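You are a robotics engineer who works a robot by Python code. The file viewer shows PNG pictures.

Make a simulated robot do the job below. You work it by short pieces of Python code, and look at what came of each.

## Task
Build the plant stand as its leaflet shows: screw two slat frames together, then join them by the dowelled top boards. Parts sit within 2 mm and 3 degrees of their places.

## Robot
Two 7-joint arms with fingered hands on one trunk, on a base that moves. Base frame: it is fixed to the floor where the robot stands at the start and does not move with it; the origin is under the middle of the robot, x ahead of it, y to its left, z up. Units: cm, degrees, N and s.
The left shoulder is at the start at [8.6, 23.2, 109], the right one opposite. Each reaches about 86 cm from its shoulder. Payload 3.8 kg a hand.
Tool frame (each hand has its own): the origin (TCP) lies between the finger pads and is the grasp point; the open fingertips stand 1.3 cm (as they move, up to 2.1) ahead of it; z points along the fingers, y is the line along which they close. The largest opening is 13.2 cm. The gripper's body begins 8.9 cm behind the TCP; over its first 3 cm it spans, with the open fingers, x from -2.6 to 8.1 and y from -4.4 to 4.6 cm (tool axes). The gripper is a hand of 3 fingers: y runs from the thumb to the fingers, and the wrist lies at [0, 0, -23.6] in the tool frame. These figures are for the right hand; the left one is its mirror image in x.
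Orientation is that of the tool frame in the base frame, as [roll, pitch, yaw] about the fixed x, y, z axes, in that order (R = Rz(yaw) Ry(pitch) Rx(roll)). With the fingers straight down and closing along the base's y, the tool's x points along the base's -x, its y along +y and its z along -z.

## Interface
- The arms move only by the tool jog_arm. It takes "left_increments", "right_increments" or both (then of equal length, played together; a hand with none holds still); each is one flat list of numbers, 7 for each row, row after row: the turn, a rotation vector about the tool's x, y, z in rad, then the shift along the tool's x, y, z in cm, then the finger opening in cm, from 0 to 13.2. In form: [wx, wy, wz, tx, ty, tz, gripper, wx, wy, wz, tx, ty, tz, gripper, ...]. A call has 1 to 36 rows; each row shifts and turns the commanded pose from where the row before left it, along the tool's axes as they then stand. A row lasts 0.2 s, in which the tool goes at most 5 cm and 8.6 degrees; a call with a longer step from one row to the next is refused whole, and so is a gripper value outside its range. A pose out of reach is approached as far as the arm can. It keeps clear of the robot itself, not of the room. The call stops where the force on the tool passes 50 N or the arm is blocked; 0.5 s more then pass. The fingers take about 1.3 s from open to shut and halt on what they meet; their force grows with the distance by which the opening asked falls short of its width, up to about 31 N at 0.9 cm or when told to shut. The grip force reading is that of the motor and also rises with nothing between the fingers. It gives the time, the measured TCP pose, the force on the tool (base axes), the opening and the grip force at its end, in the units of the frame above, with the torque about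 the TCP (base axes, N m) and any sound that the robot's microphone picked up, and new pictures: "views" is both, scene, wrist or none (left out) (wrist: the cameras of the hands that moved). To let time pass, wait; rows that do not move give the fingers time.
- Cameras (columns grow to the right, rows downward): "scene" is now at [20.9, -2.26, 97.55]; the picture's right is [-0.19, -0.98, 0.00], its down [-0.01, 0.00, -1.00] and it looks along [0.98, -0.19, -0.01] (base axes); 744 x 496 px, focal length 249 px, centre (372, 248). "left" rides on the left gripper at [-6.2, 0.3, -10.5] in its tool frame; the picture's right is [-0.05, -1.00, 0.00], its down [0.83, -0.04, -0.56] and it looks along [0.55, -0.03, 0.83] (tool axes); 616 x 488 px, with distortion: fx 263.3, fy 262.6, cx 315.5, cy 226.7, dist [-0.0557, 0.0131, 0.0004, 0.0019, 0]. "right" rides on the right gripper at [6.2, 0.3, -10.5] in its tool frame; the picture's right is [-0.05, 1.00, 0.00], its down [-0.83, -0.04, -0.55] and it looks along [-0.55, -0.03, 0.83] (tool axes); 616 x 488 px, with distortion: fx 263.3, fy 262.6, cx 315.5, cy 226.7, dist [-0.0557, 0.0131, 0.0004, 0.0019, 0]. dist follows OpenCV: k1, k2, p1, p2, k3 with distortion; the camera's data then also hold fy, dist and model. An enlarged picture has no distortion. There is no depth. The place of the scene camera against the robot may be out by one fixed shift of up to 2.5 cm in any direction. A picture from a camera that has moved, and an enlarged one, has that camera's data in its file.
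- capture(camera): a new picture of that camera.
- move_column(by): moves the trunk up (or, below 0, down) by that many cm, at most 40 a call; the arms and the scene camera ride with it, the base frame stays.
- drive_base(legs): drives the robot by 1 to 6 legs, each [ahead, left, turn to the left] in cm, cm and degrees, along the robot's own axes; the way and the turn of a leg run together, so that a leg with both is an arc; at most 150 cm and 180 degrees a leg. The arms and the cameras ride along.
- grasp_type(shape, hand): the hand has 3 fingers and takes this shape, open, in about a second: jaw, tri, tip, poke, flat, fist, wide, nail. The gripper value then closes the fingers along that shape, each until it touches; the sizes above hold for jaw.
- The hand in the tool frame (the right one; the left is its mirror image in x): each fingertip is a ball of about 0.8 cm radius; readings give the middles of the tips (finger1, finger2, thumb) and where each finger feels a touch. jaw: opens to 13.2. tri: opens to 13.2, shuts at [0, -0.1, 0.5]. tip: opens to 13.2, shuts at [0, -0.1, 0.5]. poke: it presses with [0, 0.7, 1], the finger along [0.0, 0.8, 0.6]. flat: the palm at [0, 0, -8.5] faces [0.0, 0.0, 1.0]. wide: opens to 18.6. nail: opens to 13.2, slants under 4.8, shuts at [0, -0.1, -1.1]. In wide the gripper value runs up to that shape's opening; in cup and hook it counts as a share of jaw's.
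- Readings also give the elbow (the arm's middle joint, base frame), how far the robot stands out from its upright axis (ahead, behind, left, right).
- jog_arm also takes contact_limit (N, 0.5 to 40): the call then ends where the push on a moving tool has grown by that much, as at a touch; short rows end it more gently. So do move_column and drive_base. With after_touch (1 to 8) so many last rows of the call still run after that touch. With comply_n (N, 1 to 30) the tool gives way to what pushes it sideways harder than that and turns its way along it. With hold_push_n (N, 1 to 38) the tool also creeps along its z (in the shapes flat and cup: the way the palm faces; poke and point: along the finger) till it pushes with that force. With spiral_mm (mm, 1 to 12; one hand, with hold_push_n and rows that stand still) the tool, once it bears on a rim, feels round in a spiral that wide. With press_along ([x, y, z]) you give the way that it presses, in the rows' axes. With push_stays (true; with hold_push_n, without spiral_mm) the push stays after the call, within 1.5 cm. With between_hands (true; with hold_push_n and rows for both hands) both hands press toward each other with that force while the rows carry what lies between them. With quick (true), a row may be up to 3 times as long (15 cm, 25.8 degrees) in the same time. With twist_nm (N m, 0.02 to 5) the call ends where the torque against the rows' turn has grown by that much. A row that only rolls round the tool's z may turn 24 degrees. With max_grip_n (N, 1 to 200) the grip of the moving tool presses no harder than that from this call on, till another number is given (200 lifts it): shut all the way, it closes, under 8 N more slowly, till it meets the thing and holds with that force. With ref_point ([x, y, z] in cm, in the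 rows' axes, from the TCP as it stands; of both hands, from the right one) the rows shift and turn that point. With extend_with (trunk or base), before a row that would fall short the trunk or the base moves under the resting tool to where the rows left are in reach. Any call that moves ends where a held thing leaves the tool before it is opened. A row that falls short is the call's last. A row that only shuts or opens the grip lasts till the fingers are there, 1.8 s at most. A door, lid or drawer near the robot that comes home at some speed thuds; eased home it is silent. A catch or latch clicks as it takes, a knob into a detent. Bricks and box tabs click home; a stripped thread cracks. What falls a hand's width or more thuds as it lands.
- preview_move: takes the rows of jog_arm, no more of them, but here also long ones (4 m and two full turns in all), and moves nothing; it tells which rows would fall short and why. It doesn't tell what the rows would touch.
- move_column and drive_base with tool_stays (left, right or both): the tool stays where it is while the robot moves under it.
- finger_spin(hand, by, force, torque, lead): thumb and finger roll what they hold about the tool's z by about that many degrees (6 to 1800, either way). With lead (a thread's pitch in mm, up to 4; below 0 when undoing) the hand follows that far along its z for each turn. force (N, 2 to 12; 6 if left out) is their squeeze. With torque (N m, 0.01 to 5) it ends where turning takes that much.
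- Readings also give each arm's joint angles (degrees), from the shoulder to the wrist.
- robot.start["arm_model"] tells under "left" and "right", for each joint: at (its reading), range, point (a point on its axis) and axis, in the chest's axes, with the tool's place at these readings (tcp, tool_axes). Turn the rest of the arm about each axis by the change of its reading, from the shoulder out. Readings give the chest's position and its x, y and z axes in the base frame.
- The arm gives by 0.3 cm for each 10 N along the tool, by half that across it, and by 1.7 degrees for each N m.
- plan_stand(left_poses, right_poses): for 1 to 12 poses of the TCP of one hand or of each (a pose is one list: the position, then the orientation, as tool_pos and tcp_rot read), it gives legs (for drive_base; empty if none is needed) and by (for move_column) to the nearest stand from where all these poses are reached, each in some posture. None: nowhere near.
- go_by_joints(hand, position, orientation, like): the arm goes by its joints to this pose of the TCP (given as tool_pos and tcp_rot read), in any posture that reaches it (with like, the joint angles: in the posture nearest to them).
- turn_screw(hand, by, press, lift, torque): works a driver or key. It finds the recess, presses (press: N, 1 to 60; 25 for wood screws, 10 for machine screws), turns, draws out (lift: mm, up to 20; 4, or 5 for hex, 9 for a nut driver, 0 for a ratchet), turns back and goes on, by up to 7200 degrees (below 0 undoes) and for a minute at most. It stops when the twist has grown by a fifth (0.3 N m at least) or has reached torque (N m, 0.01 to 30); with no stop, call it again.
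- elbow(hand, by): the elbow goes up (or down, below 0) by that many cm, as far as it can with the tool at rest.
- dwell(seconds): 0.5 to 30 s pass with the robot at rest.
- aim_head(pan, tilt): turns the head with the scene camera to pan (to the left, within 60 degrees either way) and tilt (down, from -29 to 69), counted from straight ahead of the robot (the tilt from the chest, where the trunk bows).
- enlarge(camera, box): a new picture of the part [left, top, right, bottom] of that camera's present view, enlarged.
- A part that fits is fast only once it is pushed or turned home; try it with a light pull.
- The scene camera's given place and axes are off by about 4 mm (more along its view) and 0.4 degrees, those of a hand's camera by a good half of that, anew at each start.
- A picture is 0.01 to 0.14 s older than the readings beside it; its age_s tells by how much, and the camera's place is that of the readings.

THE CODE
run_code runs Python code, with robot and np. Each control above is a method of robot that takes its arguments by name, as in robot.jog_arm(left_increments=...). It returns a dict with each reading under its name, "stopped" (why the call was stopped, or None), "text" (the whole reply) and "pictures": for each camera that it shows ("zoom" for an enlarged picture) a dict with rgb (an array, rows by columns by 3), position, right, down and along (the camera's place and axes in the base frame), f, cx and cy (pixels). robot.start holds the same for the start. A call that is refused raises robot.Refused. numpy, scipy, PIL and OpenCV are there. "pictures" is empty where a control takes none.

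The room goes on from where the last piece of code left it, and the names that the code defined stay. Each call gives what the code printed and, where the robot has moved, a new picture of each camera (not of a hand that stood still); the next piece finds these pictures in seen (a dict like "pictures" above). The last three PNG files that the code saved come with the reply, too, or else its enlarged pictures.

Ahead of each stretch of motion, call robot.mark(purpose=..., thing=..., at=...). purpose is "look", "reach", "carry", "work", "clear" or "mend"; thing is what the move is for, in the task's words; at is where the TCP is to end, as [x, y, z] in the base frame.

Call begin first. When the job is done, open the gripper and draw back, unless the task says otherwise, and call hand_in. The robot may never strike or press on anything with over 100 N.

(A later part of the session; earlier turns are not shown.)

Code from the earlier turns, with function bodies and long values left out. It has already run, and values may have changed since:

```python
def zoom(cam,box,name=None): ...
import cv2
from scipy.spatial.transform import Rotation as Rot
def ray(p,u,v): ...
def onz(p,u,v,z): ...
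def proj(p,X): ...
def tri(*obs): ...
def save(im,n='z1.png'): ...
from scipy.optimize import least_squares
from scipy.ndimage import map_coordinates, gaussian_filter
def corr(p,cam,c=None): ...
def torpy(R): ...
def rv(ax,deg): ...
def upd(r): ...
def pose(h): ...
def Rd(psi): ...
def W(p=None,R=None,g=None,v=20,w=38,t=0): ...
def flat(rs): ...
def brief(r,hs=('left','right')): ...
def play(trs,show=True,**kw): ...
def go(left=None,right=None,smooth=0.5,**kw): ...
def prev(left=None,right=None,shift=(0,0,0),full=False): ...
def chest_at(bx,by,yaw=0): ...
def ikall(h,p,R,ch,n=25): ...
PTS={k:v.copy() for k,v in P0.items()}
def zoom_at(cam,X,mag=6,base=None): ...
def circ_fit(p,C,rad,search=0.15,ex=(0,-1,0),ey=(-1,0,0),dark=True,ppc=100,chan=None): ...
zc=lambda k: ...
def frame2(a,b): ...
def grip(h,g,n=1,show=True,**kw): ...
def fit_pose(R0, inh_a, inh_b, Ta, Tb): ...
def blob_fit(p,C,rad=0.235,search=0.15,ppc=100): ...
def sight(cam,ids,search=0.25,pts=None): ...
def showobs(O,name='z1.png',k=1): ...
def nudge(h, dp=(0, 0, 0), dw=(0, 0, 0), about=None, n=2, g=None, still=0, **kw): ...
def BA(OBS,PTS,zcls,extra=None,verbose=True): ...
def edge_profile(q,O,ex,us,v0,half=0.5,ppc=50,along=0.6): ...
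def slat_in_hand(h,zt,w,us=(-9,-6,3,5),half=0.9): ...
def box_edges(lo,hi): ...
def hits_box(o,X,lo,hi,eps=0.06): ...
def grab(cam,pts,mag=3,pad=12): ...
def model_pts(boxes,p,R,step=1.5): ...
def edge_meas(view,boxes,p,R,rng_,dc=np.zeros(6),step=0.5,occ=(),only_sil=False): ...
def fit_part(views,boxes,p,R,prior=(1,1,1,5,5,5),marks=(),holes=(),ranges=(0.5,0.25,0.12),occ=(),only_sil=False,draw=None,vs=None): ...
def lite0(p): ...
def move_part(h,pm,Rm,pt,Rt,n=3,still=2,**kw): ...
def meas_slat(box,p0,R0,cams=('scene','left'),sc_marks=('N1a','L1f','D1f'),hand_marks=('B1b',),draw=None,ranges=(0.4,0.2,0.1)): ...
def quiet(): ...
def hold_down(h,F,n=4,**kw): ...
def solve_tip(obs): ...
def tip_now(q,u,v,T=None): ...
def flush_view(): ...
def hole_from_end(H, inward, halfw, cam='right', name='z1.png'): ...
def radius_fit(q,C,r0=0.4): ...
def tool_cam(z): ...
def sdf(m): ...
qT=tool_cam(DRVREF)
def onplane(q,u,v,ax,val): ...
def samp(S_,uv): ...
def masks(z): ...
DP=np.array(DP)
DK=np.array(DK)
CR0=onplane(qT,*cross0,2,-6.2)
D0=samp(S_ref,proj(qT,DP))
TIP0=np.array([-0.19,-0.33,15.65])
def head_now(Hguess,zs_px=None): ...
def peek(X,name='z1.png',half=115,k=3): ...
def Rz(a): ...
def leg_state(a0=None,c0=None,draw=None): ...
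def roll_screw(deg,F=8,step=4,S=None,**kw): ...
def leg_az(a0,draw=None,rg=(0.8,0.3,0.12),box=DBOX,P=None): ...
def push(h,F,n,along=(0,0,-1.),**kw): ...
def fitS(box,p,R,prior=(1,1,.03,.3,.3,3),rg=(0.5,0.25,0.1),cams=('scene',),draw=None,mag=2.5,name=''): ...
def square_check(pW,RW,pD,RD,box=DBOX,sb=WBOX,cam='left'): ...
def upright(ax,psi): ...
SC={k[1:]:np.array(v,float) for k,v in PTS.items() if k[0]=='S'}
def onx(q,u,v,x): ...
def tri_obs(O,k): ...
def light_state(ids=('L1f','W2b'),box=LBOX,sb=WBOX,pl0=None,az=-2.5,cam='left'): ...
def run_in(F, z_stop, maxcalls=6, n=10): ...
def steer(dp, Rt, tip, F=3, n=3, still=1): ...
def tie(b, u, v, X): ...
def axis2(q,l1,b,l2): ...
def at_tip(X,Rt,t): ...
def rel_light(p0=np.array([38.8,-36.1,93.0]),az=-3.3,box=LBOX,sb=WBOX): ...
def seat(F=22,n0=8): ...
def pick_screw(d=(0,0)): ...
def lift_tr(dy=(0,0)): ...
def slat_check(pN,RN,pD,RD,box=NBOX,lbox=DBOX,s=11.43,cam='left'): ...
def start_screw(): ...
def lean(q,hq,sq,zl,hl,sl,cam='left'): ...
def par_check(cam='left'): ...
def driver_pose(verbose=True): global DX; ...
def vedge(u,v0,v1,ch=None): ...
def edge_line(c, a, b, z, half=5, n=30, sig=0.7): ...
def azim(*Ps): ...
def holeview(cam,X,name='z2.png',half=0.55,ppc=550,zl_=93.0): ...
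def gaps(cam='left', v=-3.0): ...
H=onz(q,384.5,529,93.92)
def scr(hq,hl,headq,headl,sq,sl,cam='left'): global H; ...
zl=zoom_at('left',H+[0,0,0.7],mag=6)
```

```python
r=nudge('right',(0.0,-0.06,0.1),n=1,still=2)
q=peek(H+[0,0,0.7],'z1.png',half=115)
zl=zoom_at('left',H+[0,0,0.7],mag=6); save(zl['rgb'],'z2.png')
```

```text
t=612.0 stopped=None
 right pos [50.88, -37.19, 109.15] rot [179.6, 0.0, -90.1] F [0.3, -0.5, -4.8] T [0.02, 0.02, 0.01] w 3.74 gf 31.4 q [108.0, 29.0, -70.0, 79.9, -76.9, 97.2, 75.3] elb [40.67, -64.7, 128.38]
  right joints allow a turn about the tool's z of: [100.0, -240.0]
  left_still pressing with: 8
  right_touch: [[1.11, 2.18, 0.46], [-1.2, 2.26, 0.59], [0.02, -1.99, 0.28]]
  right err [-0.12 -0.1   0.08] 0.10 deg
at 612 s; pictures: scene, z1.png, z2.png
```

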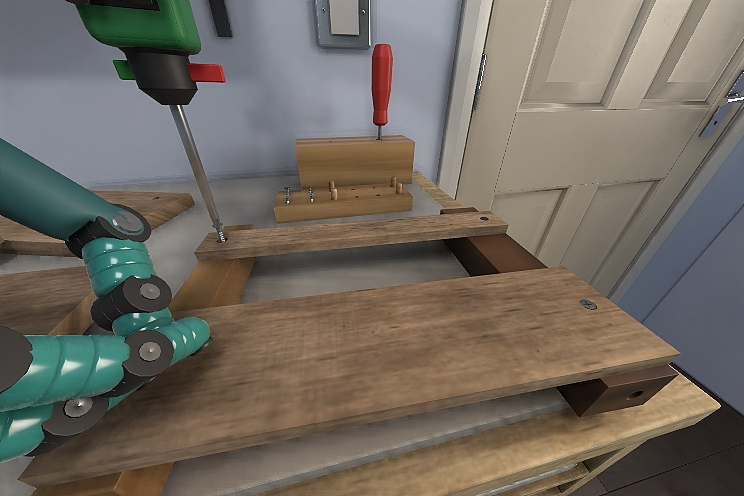

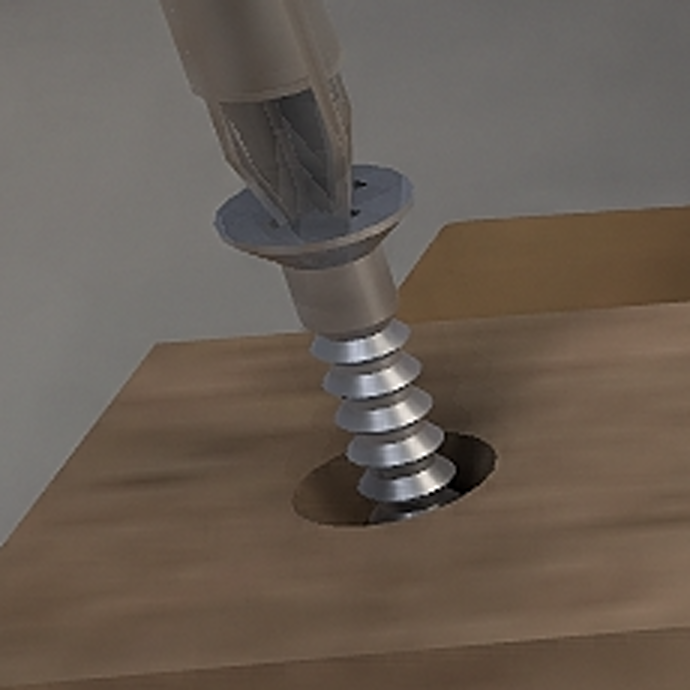

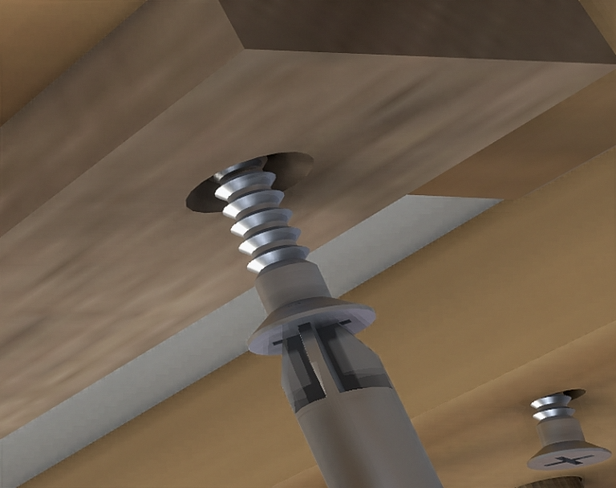

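```python
scr((394.5,479),(250,182),(314.5,208),(311.5,329),(407,478),(245,185))
```

```text
H [ 50.913 -36.821  93.92 ] head [-0.014 -0.097  1.401] [0.003, 0.003] axis [-0.011 -0.032  0.999] point [ 0.013 -0.016 -1.097]
at 612 s; pictures: none, as the robot has not moved
```

```python
r=push('right',6,3); print(r['right_tool_pos'],r['right_force'],r['right_wrist_torque'])
q=peek(H+[0,0,0.7],'z1.png',half=115)
zl=zoom_at('left',H+[0,0,0.7],mag=6); save(zl['rgb'],'z2.png')
```

```text
[51.03, -37.22, 109.0] [-0.3, 0.4, 5.3] [0.03, 0.03, 0.03]
at 614 s; pictures: scene, z1.png, z2.png
```

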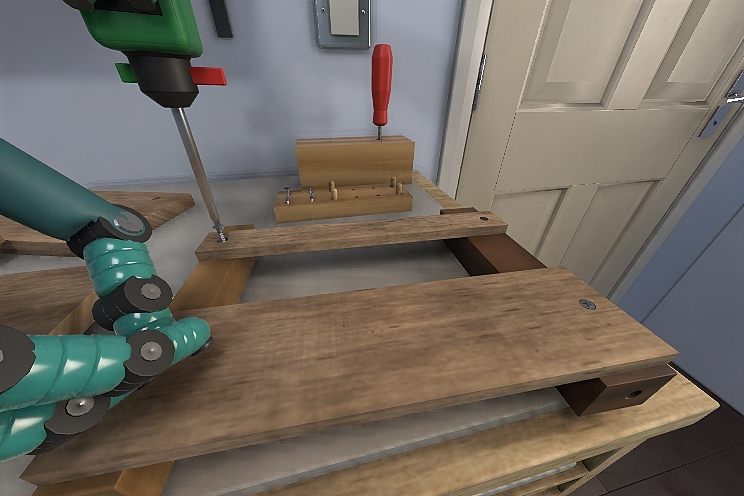

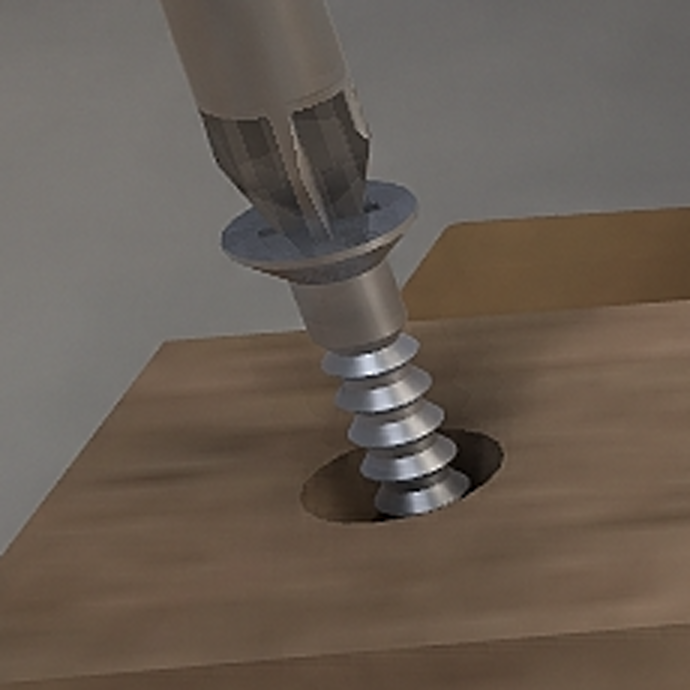

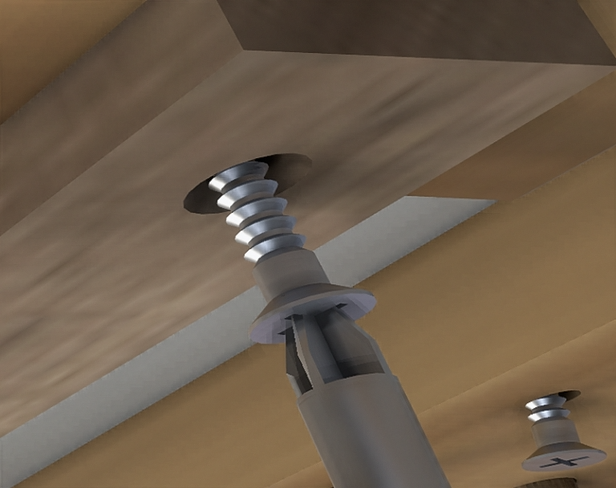

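```python
scr((402.5,475),(248,183),(319.5,224),(313.5,317),(422,488),(238,177))
r=push('right',9,5); print(r['right_tool_pos'],r['right_force'],r['right_wrist_torque'])
r=push('right',12,5); print(r['right_tool_pos'],r['right_force'],r['right_wrist_torque'])
q=peek(H+[0,0,0.7],'z1.png',half=115)
zl=zoom_at('left',H+[0,0,0.7],mag=6); save(zl['rgb'],'z2.png')
```

```text
H [ 50.958 -36.824  93.92 ] head [ 0.012 -0.046  1.304] [0.007, 0.007] axis [0.005 0.009 1.   ] point [-0.    -0.068 -1.196]
[50.95, -37.14, 108.87] [1.4, -0.5, 5.1] [-0.01, -0.02, 0.09]
[50.99, -37.14, 108.88] [0.4, -0.3, 8.1] [0.0, -0.02, 0.11]
at 619 s; pictures: scene, z1.png, z2.png
```

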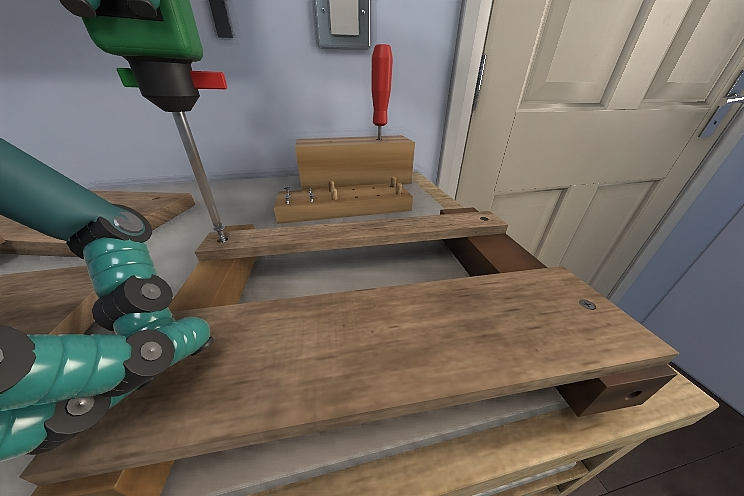

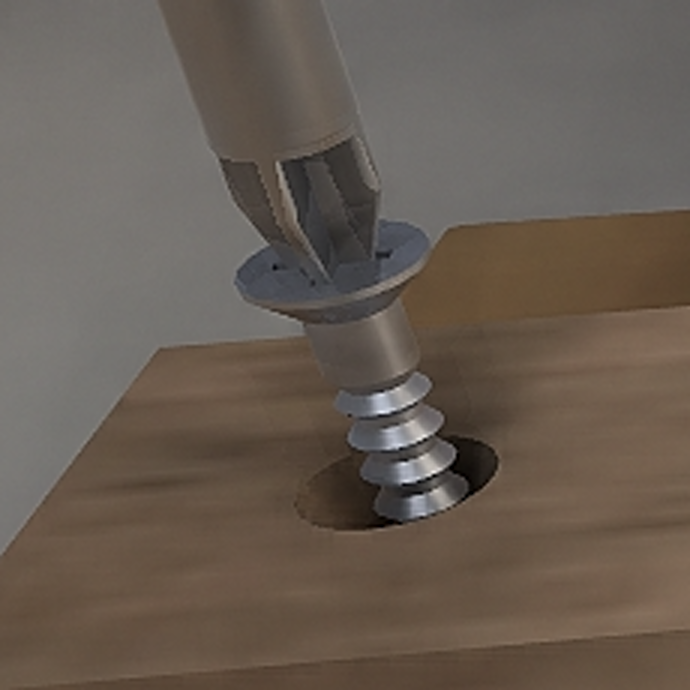

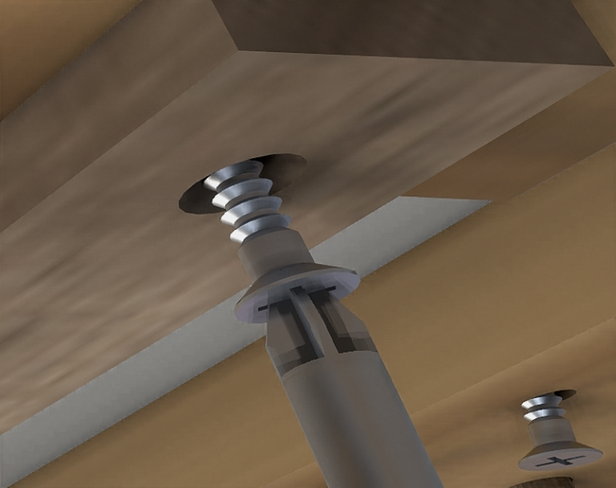

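```python
r=run_in(17,107.95)
q=peek(H+[0,0,0.3],'z1.png',half=115)
zl=zoom_at('left',H+[0,0,0.3],mag=6); save(zl['rgb'],'z2.png')
```

```text
625.0 [50.93, -37.03, 108.33] [0.2, 0.2, 9.5] [-0.08, -0.03, 0.2] L [-0.8, -0.5, 7.5] [0.09, 0.06, 0.0] None []
626.5 [51.01, -37.18, 108.25] [0.2, 0.7, 12.7] [-0.03, -0.04, 0.11] L [-0.2, -0.8, 7.8] [0.08, 0.02, 0.04] None []
630.8 [50.93, -37.09, 107.86] [0.7, 0.0, 13.3] [-0.04, -0.06, 0.32] L [-0.4, -0.5, 8.5] [0.08, 0.01, -0.02] None []
at 632 s; pictures: scene, right, z1.png, z2.png
```

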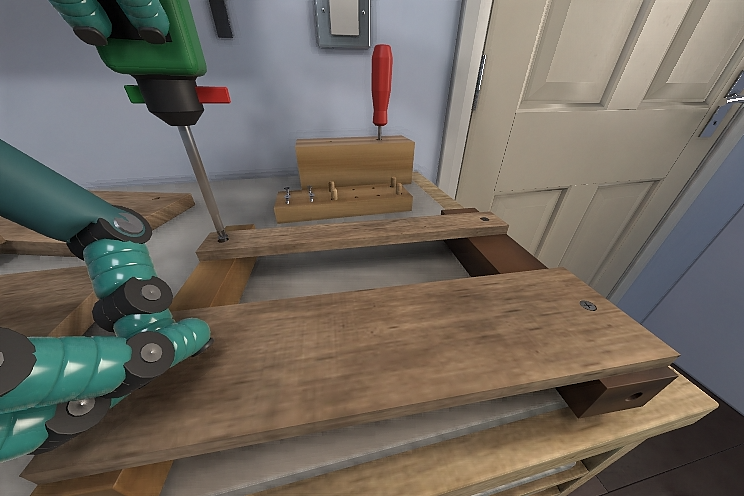

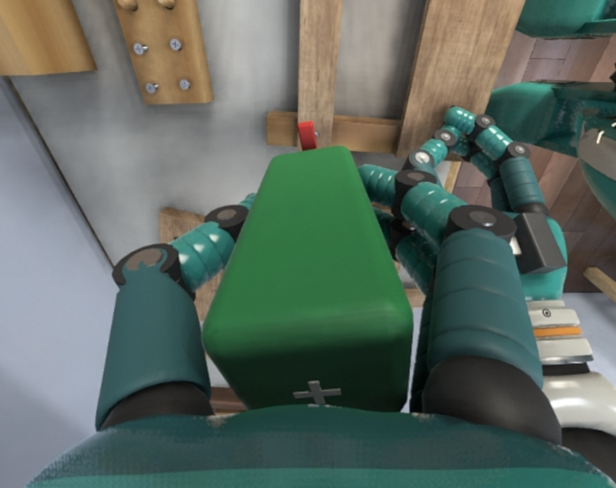

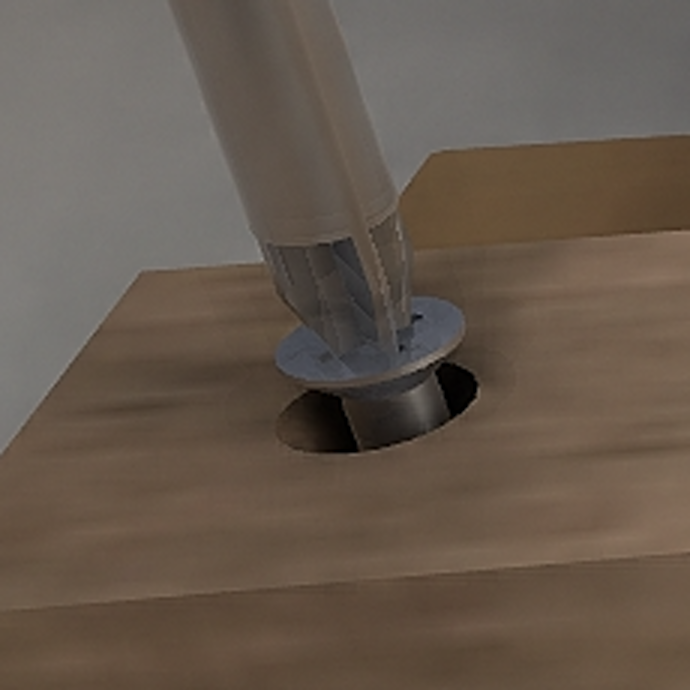

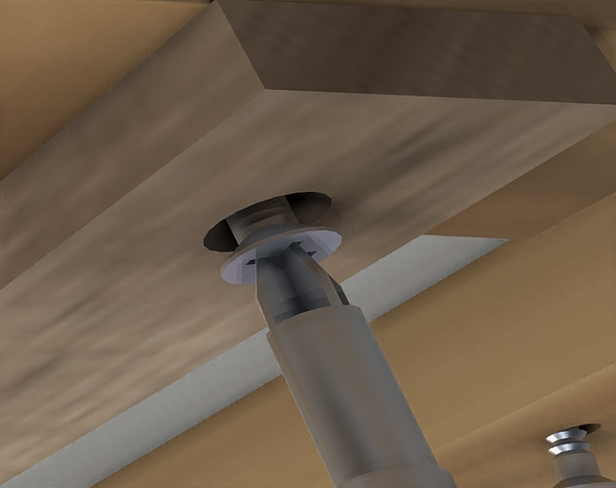

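```python
r=seat(24,n0=10)
q=peek(H+[0,0,0.1],'z1.png',half=115)
zl=zoom_at('left',H+[0,0,0.1],mag=6); save(zl['rgb'],'z2.png')
```

```text
634.2 [50.97, -37.1, 107.39] [0.9, 0.8, 19.3] [-0.01, -0.07, 0.38] L [-0.5, 1.0, 9.1] [0.12, 0.04, 0.02] None []
635.1 [50.97, -37.0, 107.35] [0.5, -0.8, 21.8] [-0.03, -0.07, 0.4] L [0.9, 0.4, 8.3] [0.11, 0.01, 0.0] None []
635.9 [50.88, -36.91, 107.24] [0.5, 0.0, 18.5] [-0.02, -0.15, 0.46] L [0.7, 0.3, 8.3] [0.06, 0.02, -0.04] None []
at 637 s; pictures: scene, right, z1.png, z2.png
```

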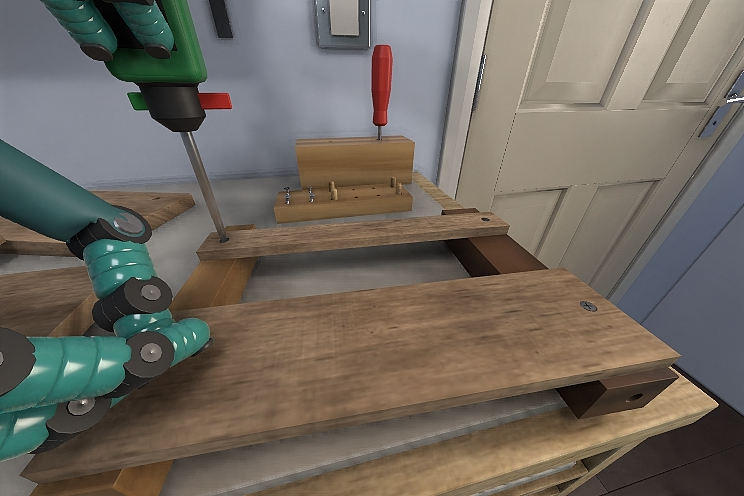

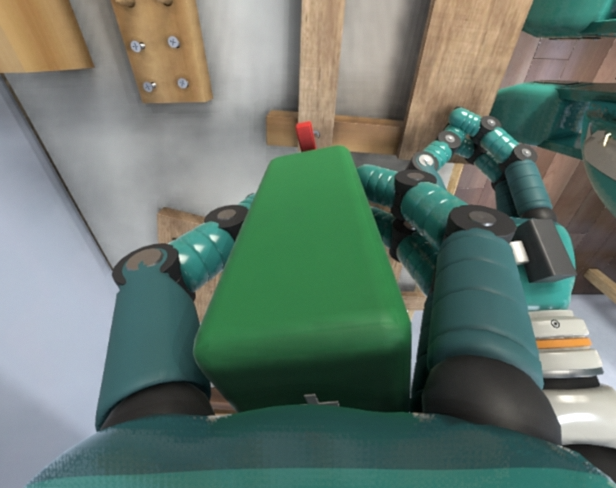

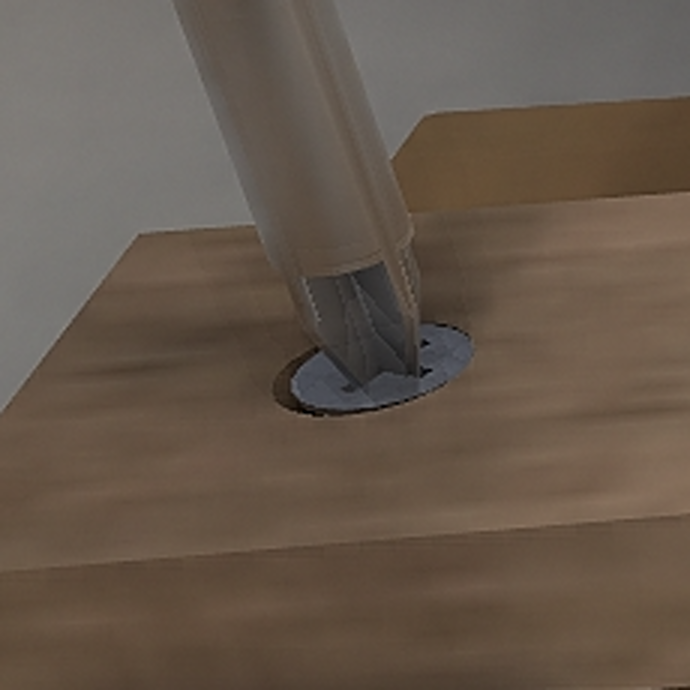

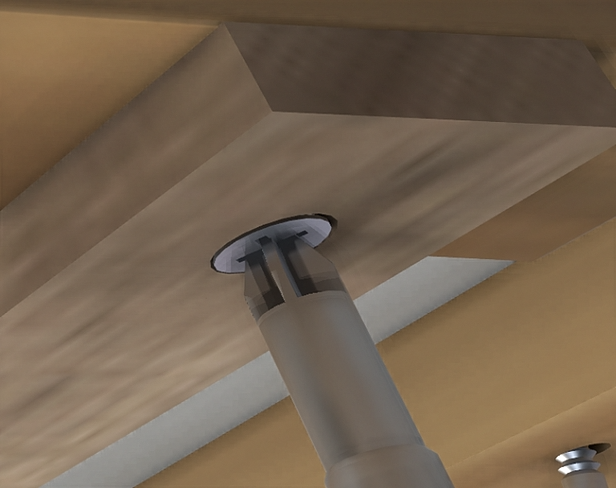

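```python
r=push('right',26,3); print(r['right_tool_pos'],r['right_force'],r['right_wrist_torque'],[l for l in r['text'].split('\n') if 'heard' in l])
q=peek(H+[0,0,0.1],'z1.png',half=115)
tip,ax=driver_pose()
```

```text
[50.93, -37.01, 107.05] [1.0, -0.6, 23.7] [0.02, -0.15, 0.59] []
driver shift [ 0.092  0.126 -0.685 -0.094 -2.893 -8.656] tip [-0.905 -0.09  14.935] axis deg [-2.761 -0.538] rms 2.61 cross True
at 639 s; pictures: scene, z1.png
```

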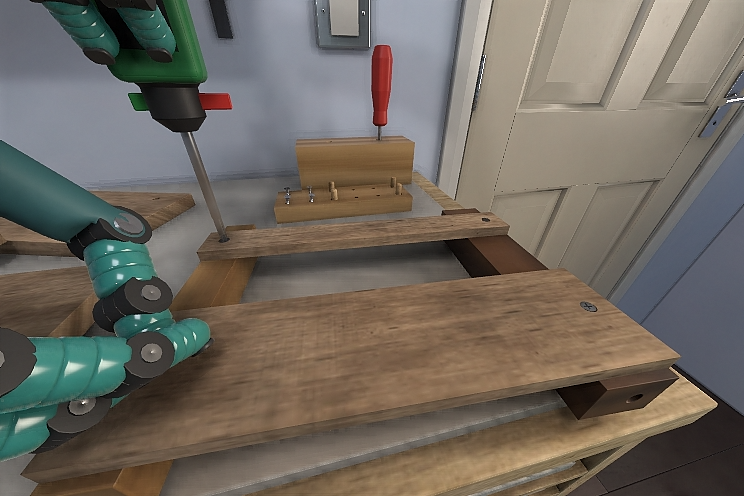

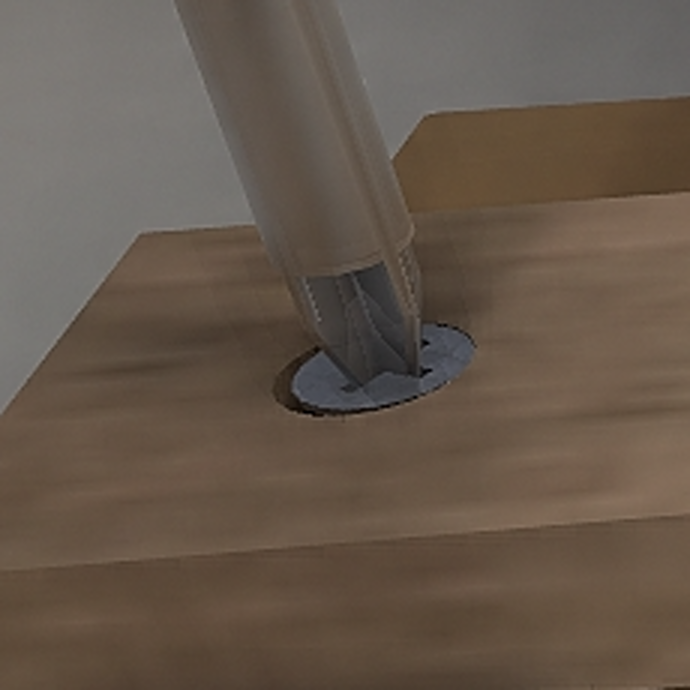

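```python
robot.mark(purpose='clear',thing='screw',at=[51,-38,110.5])
p,R=pose('right')
r=play({'right':[(p+np.array(d),R,0) for d in((0,0,0),(0,0,0.6),(0,0,1.5),(0.2,-0.1,2.6),(0.5,-0.3,3.6))]})
p,R=pose('right'); T=p+R@[0,0,13.5]
q=peek(T,'z1.png',half=150,k=2); zl=zoom_at('left',T,mag=4); save(zl['rgb'],'z2.png')
DX=np.array([0.24,0.17,-2.2,-0.25,0,-7.]); print(CR0,TIP0)
z=zoom('right',[190,100,420,420],'z3.png')
```

```text
t=640.6 stopped=None
 right pos [51.65, -37.44, 109.28] rot [179.8, 0.2, -90.0] F [-0.1, 0.8, -3.4] T [0.04, -0.01, -0.03] w 3.77 gf 31.2 q [108.1, 29.1, -70.1, 78.8, -77.0, 97.4, 74.1] elb [40.67, -64.93, 128.53]
  right joints allow a turn about the tool's z of: [100.0, -240.0]
  left_still pressing with: 8
  left_touch: [[-1.22, 0.44, 0.48], -, -]
  right_touch: [[1.08, 2.02, 0.47], [-1.19, 2.41, 0.61], [0.07, -2.04, 0.33]]
  right err [ 0.22 -0.13 -1.37] 1.18 deg
[-0.281 -0.016 -6.2  ] [-0.19 -0.33 15.65]
at 641 s; pictures: scene, right, z1.png, z2.png, z3.png
```

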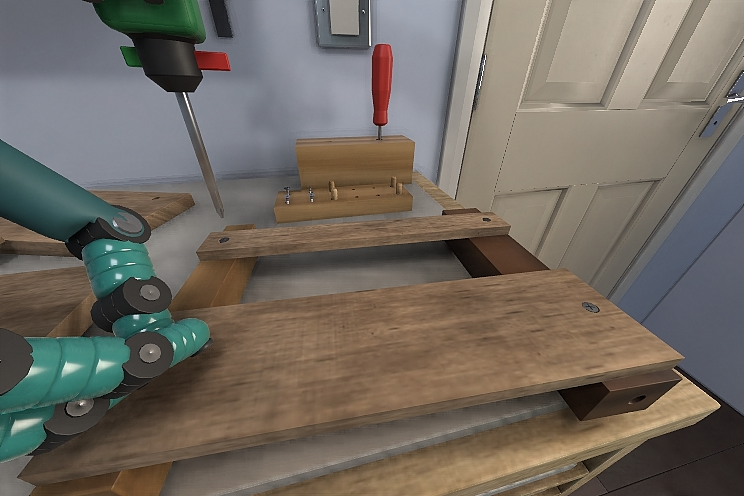

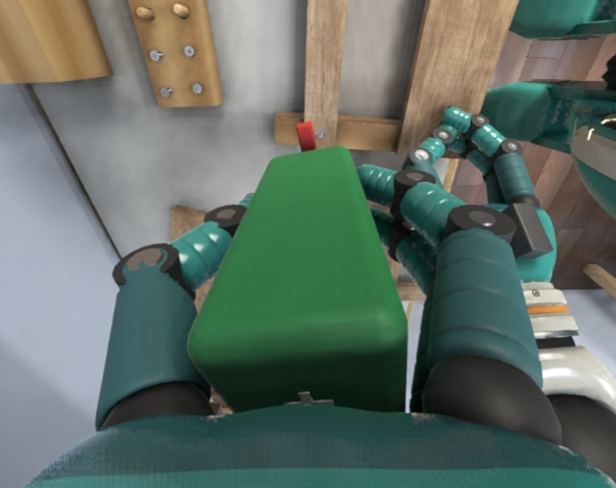

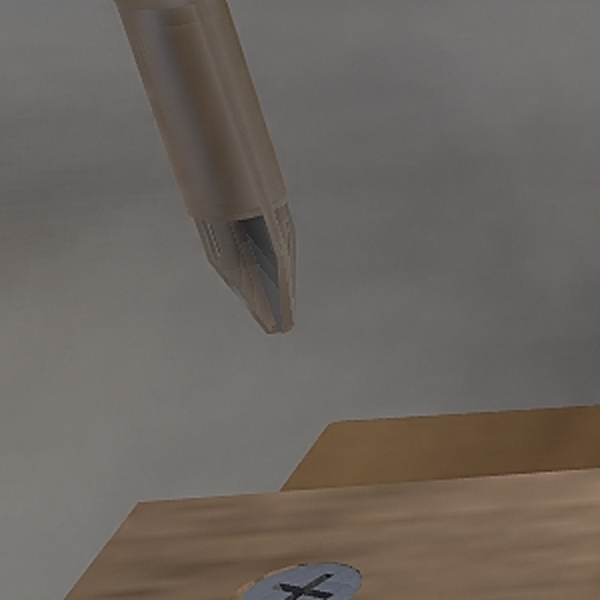

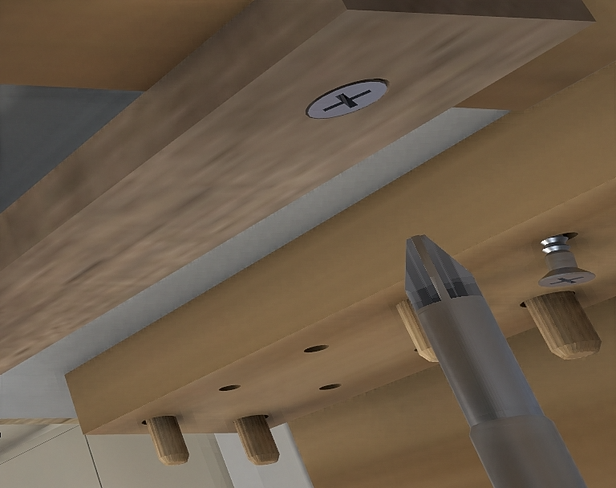

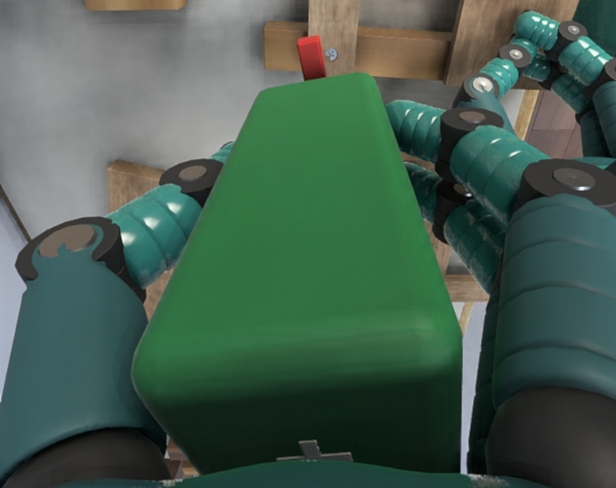

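```python
def driver_pose(verbose=True):
    global DX
    z=zoom('right',[190,100,420,420]); qq=dict(qT); qq.update(f=z['f'],cx=z['cx'],cy=z['cy']); qq.pop('fy',None)
    if 'fy' in z: qq['fy']=z['fy']
    def tf(x,X): return Rot.from_rotvec(np.radians(x[3:])).apply(X-[0,0,.5])+[0,0,.5]+x[:3]
    f=cv2.GaussianBlur(z['rgb'].astype(np.float32),(0,0),0.7); r_,g_,b_=f[...,0],f[...,1],f[...,2]
    gm=((g_-b_)>0.2*g_+1)&((g_-r_)>0.25*g_+1); rm=(r_>1.9*g_)&(r_>1.9*b_)&(r_>50); S_=[]
    for m,seed in((gm,(310,220)),(rm,(315,55))):
        m=cv2.morphologyEx(m.astype(np.uint8),cv2.MORPH_OPEN,np.ones((3,3),np.uint8)); n,lab=cv2.connectedComponents(m)
        ys,xs=np.nonzero(m); i=np.argmin((xs-seed[0])**2+(ys-seed[1])**2); m=(lab==lab[ys[i],xs[i]]).astype(np.uint8)
        c=max(cv2.findContours(m,cv2.RETR_EXTERNAL,cv2.CHAIN_APPROX_NONE)[0],key=len); m=np.zeros_like(m); cv2.fillPoly(m,[c],1); S_.append(sdf(m))
    k=z['f']/qT['f']; x=DX.copy(); x0=DX.copy()
    for it in range(2):
        ok=proj(qq,tf(x,DP))[:,1]<445
        def res(x):
            uv=proj(qq,tf(x,DP)); e=np.zeros(len(DP))
            for j in(0,1): e[DK==j]=map_coordinates(S_[j],[uv[DK==j,1],uv[DK==j,0]],order=1,mode='nearest')
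            return np.concatenate([((e-D0*k)/1.5)[ok],(x-[0.2,0.15,x0[2],0,0,x0[5]])/[.2,.2,1,5,5,8]])
        s=least_squares(res,x,loss='soft_l1',x_scale=0.1); x=s.x
    DX=x; tip=tf(x,TIP0); ax=tip-tf(x,CR0); ax/=np.linalg.norm(ax)
    if verbose: print('driver shift',x,'tip',tip,'axis deg',np.degrees(ax[:2]),'rms',np.sqrt(np.mean(s.fun**2)).round(2))
    return tip,ax
tip,ax=driver_pose()
b=corr(zl,'left'); Hs=onz(q,302,585,93.92); b=tie(b,347,99,Hs)
T,e=tri((q,280,331),(b,418,237)); p,R=pose('right'); print(T,e,'in tool',R.T@(T-p))
a=axis2(q,((172,5),(240,210)),b,((512,432),(448,300))); print('axis in tool deg',np.degrees((R.T@-a)[:2]))
```

```text
driver shift [ 0.319  0.12  -2.121 -0.956 -0.336 -6.727] tip [ 0.017  0.072 13.53 ] axis deg [-0.138  0.128] rms 0.86
[ 51.379 -37.275  95.723] [0.043, 0.043] in tool [-0.117  0.223 13.559]
axis in tool deg [-1.179 -0.379]
at 641 s; pictures: 1655_zoom.png
```

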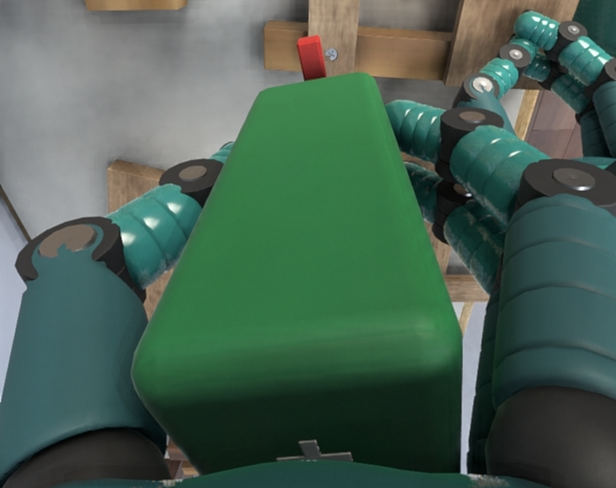

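```python
tip=np.array([-0.03,0.12,13.54]); Rs=rv([1,0,0],9)@upright(ax,270); X=np.array(SC['b0']); print(X,torpy(Rs))
pr,Rr=pose('right'); pl,Rl=pose('left')
wr=[W(at_tip([55.5,-42.5,97.5],Rs,tip),Rs),W(at_tip([64.5,-43.0,95.8],Rs,tip)),W(at_tip([X[0],X[1]-0.9,94.6],Rs,tip),v=10)]
wl=[W(pl+[0,0.5,2.5],t=0.4),W([42,-25,103],Rd(235)),W([49,-13,103],Rd(172),5.6,w=41)]
prev(left=wl,right=wr+[W(at_tip([X[0],X[1],92.7],Rs,tip))])
O=sight('scene',[k for k in PTS if k.startswith('S')][:0],0.3) if False else None
print({k:np.round(v,2) for k,v in SC.items()})
```

```text
[ 65.33  -41.519  93.017] [-179.872    8.862  -90.   ]
every row is in reach
left fingertips at the last pose, as now bent (base frame): [[50.3, -12.5, 102.7], [47.9, -12.8, 102.2], [49.1, -12.8, 102.7]]
right fingertips at the last pose, as now bent (base frame): [[62.6, -44.7, 105.4], [62.4, -42.3, 105.7], [67.8, -43.5, 105.8]]
{'f0': array([ 62.33, -41.37,  93.03]), 'f1': array([ 62.16, -44.33,  92.94]), 'f3': array([ 61.9 , -50.37,  93.03]), 'f4': array([ 61.78, -53.35,  93.02]), 'b0': array([ 65.33, -41.52,  93.02]), 'b1': array([ 65.18, -44.52,  93.03]), 'b3': array([ 64.89, -50.51,  93.03]), 'b4': array([ 64.75, -53.51,  93.03])}
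at 641 s; pictures: scene
```

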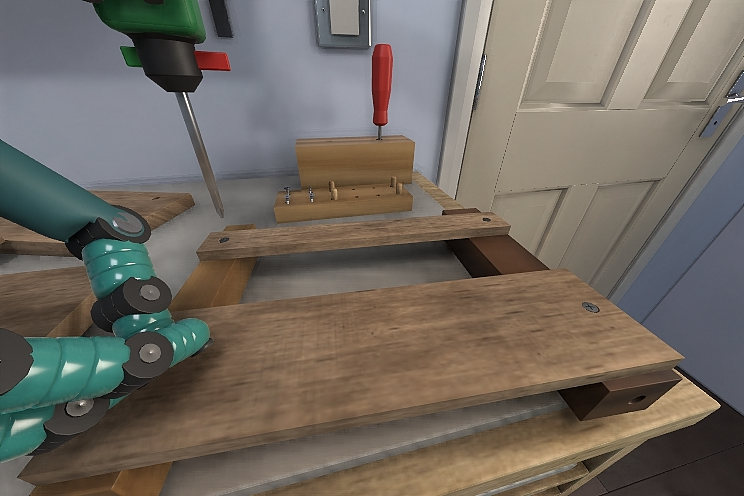

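```python
robot.mark(purpose='reach',thing='screw',at=at_tip([X[0],X[1],93.8],Rs,tip).round(1).tolist())
r=go(left=wl,right=wr,max_grip_n=200)
r=nudge('right',at_tip([X[0],X[1],93.8],Rs,tip)-pose('right')[0],n=3,contact_limit=4)
q=peek(X+[0,0,0.3],'z1.png',half=115)
zr=zoom('right',[262,85,365,166],'z2.png')
```

```text
t=645.5 stopped=None
 left pos [49.04, -12.93, 102.64] rot [179.9, -0.5, 172.2] F [0.5, 0.4, 0.4] T [0.01, 0.0, 0.01] w 5.53 gf 0.1 q [71.7, 72.3, -47.5, 109.0, -85.3, 101.9, -45.2] elb [29.11, 8.23, 120.13]
 right pos [65.24, -44.33, 107.86] rot [-180.0, 8.8, -89.9] F [-0.7, -0.4, -3.7] T [0.0, -0.02, 0.01] w 3.71 gf 30.9 q [103.8, 27.9, -69.1, 46.9, -79.9, 94.4, 42.2] elb [41.36, -65.1, 126.02]
  left joints allow a turn about the tool's z of: [120.0, -210.0]
  right joints allow a turn about the tool's z of: [130.0, -210.0]
  right_touch: [[1.12, 2.02, 0.52], [-1.17, 2.3, 0.61], [0.16, -2.06, 0.29]]
  left err [ 0.04  0.07 -0.36] 0.55 deg
  right err [-0.18   0.205 -0.114] 0.18 deg
t=646.4 stopped=None
 right pos [65.53, -43.71, 107.32] rot [-180.0, 8.8, -89.9] F [0.4, -0.2, -3.6] T [0.04, 0.0, 0.0] w 3.71 gf 30.9 q [103.7, 26.6, -69.3, 45.3, -80.2, 93.9, 41.7] elb [41.68, -64.36, 125.45]
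  right joints allow a turn about the tool's z of: [130.0, -210.0]
  right_touch: [[1.15, 2.09, 0.45], [-1.23, 2.36, 0.51], [0.09, -1.97, 0.3]]
  right err [ 0.11  -0.075  0.146] 0.00 deg
at 646 s; pictures: scene, right, left, z1.png, z2.png
```

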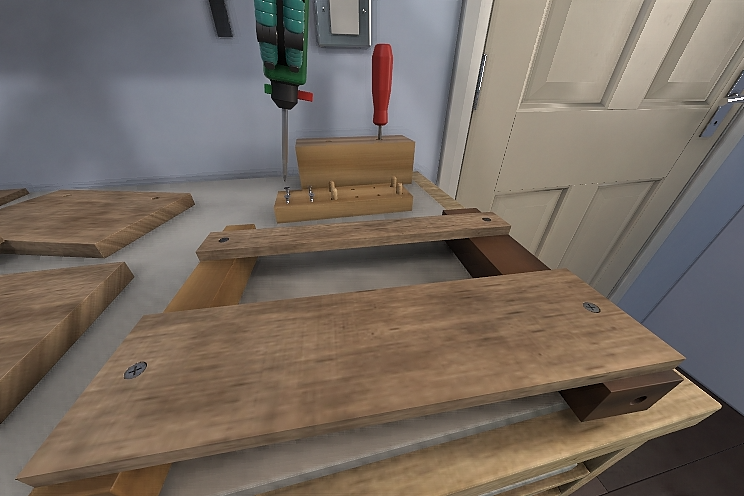

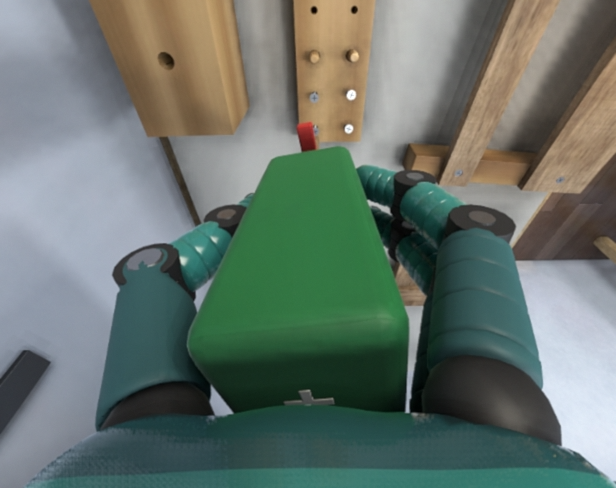

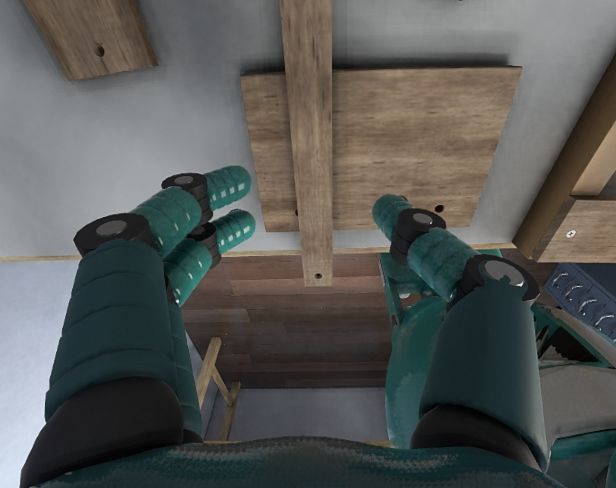

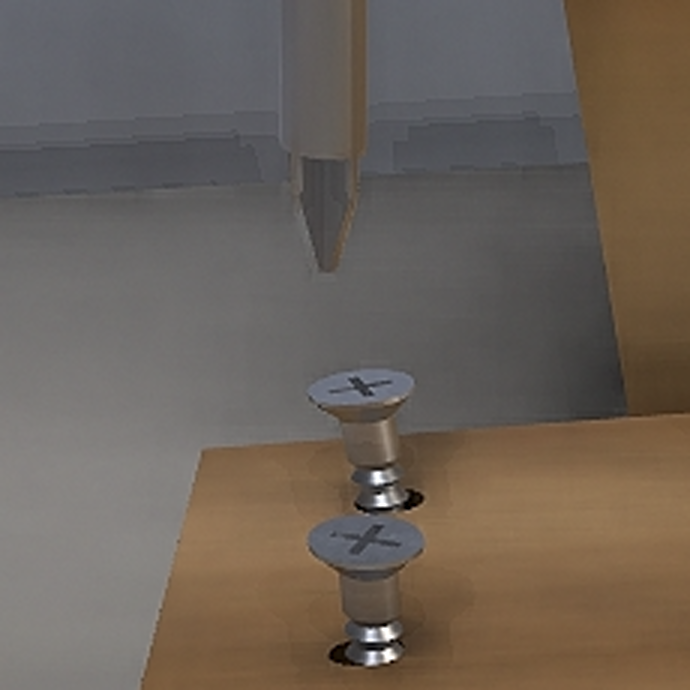

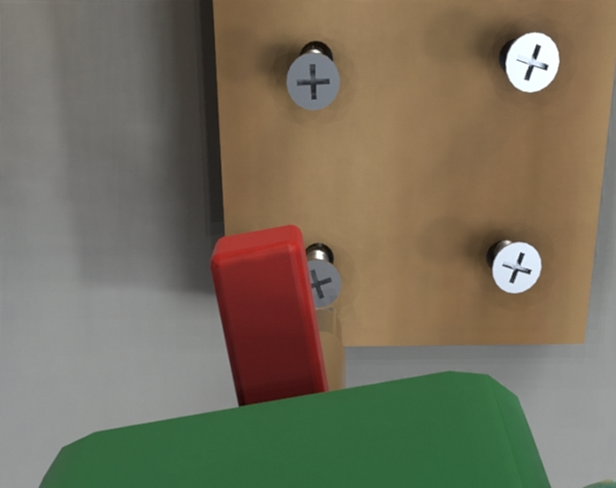

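```python
def tip_off(sq,tq,sr,ur,z=93.02):
    # sq,tq: screw head and bit tip in the scene picture; sr: head in the right picture; ur: two pixels on the bit's centre line there
    b=corr(zr,'right'); S,e=tri((q,*sq),(b,*sr)); b=tie(b,*sr,S); qq=tie(q,*sq,S)
    o,d1=ray(b,*ur[0]); _,d2=ray(b,*ur[1]); n=np.cross(d1,d2); o2,d=ray(qq,*tq); T=o2+d*((o-o2)@n)/(d@n)
    print('head',S,e,'tip-head',T-S); return S,T
p,R=pose('right'); b=corr(zr,'right'); print(proj(b,np.array([p+R@tip,p+R@(tip-[0,0,1]),p+R@(tip-[0,0,3]),p+R@(tip-[0,0.3,1])])), b['f'])
S,T=tip_off((360.5,386),(328,271),(319,283),((323,310),(324.5,350)))
a=axis2(q,((360.5,386),(383,497)),b,((319,283),(318,255))); print('screw axis',a)
```

```text
[[322.211 301.476]
 [322.121 318.895]
 [321.92  357.835]
 [302.058 319.983]] 1533.1
head [ 65.456 -41.526  92.991] [0.014, 0.014] tip-head [-0.054  0.07   0.907]
screw axis [-0.009  0.01   1.   ]
at 646 s; pictures: none, as the robot has not moved
```

```python
robot.mark(purpose='reach',thing='screw',at=[65.5,-43.9,106.1])
r=nudge('right',(0.03,-0.13,-1.3),n=6,contact_limit=2.5)
q=peek(S+[0,0,0.1],'z1.png',half=115)
zr=zoom('right',[262,85,365,166],'z2.png')
```

```text
t=648.2 stopped=stopped in row 6 (right hand): the force on the tool changed by as much as was asked; the commanded pose now lies on the row's line, as far along as the tool got
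 right pos [65.45, -43.86, 106.52] rot [-180.0, 8.8, -89.9] F [0.6, 0.1, -2.8] T [0.01, 0.01, 0.0] w 3.71 gf 30.6 q [102.8, 26.9, -69.6, 46.4, -80.4, 93.1, 42.0] elb [41.59, -64.64, 124.96]
  right joints allow a turn about the tool's z of: [130.0, -210.0]
  stopped in row 6 (right hand): the force on the tool changed by as much as was asked; the commanded pose now lies on the row's line, as far along as the tool got
  right_touch: [[1.17, 2.12, 0.5], [-1.11, 2.3, 0.54], [0.06, -2.17, 0.32]]
  right err [-0.11 -0.02  0.5 ] 0.00 deg
at 648 s; pictures: scene, right, z1.png, z2.png
```

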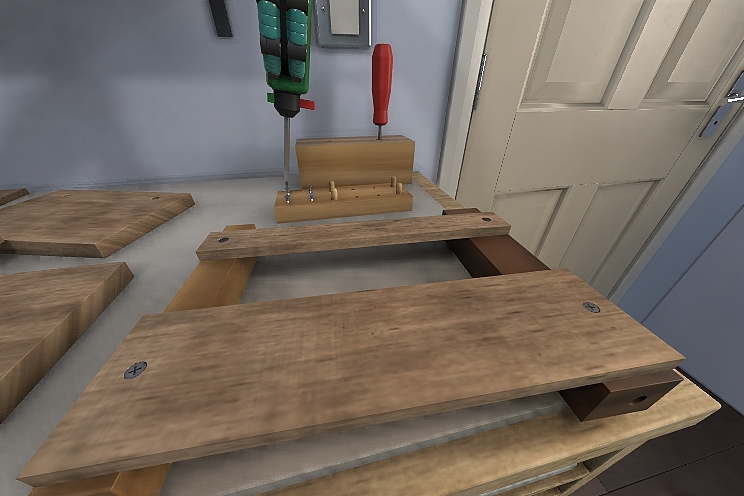

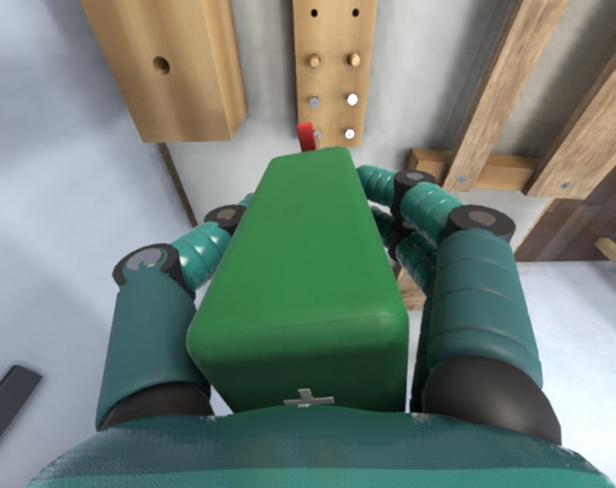

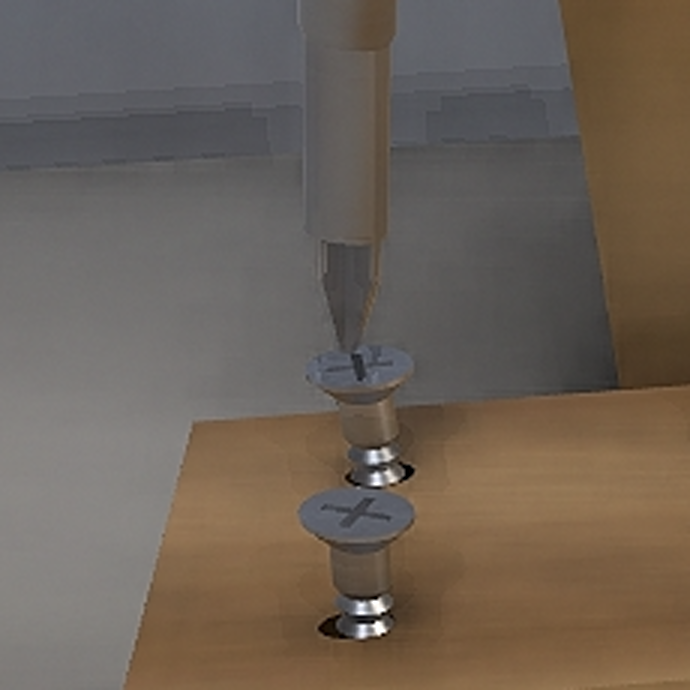

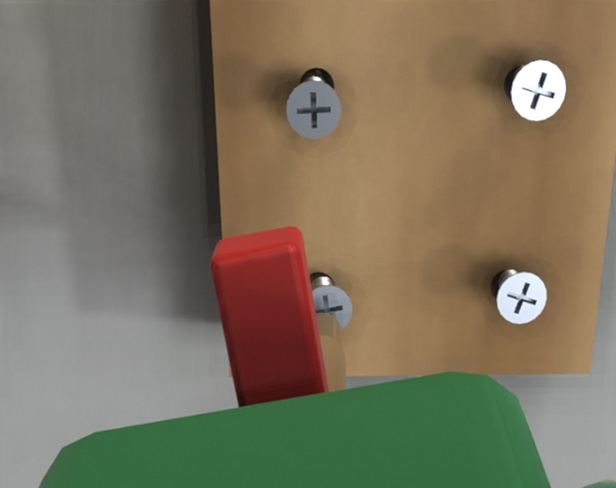

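```python
r=nudge('right',(0.0,-0.13,-0.33),n=2,show=False)
r=push('right',5,3); print(r['right_tool_pos'],r['right_force'],r['right_wrist_torque'])
q=peek(S+[0,0,0.1],'z1.png',half=115)
zr=zoom('right',[262,85,365,166],'z2.png')
```

```text
[65.55, -43.85, 106.33] [-1.1, -0.7, 3.6] [0.0, 0.01, 0.03]
at 650 s; pictures: scene, z1.png, z2.png
```

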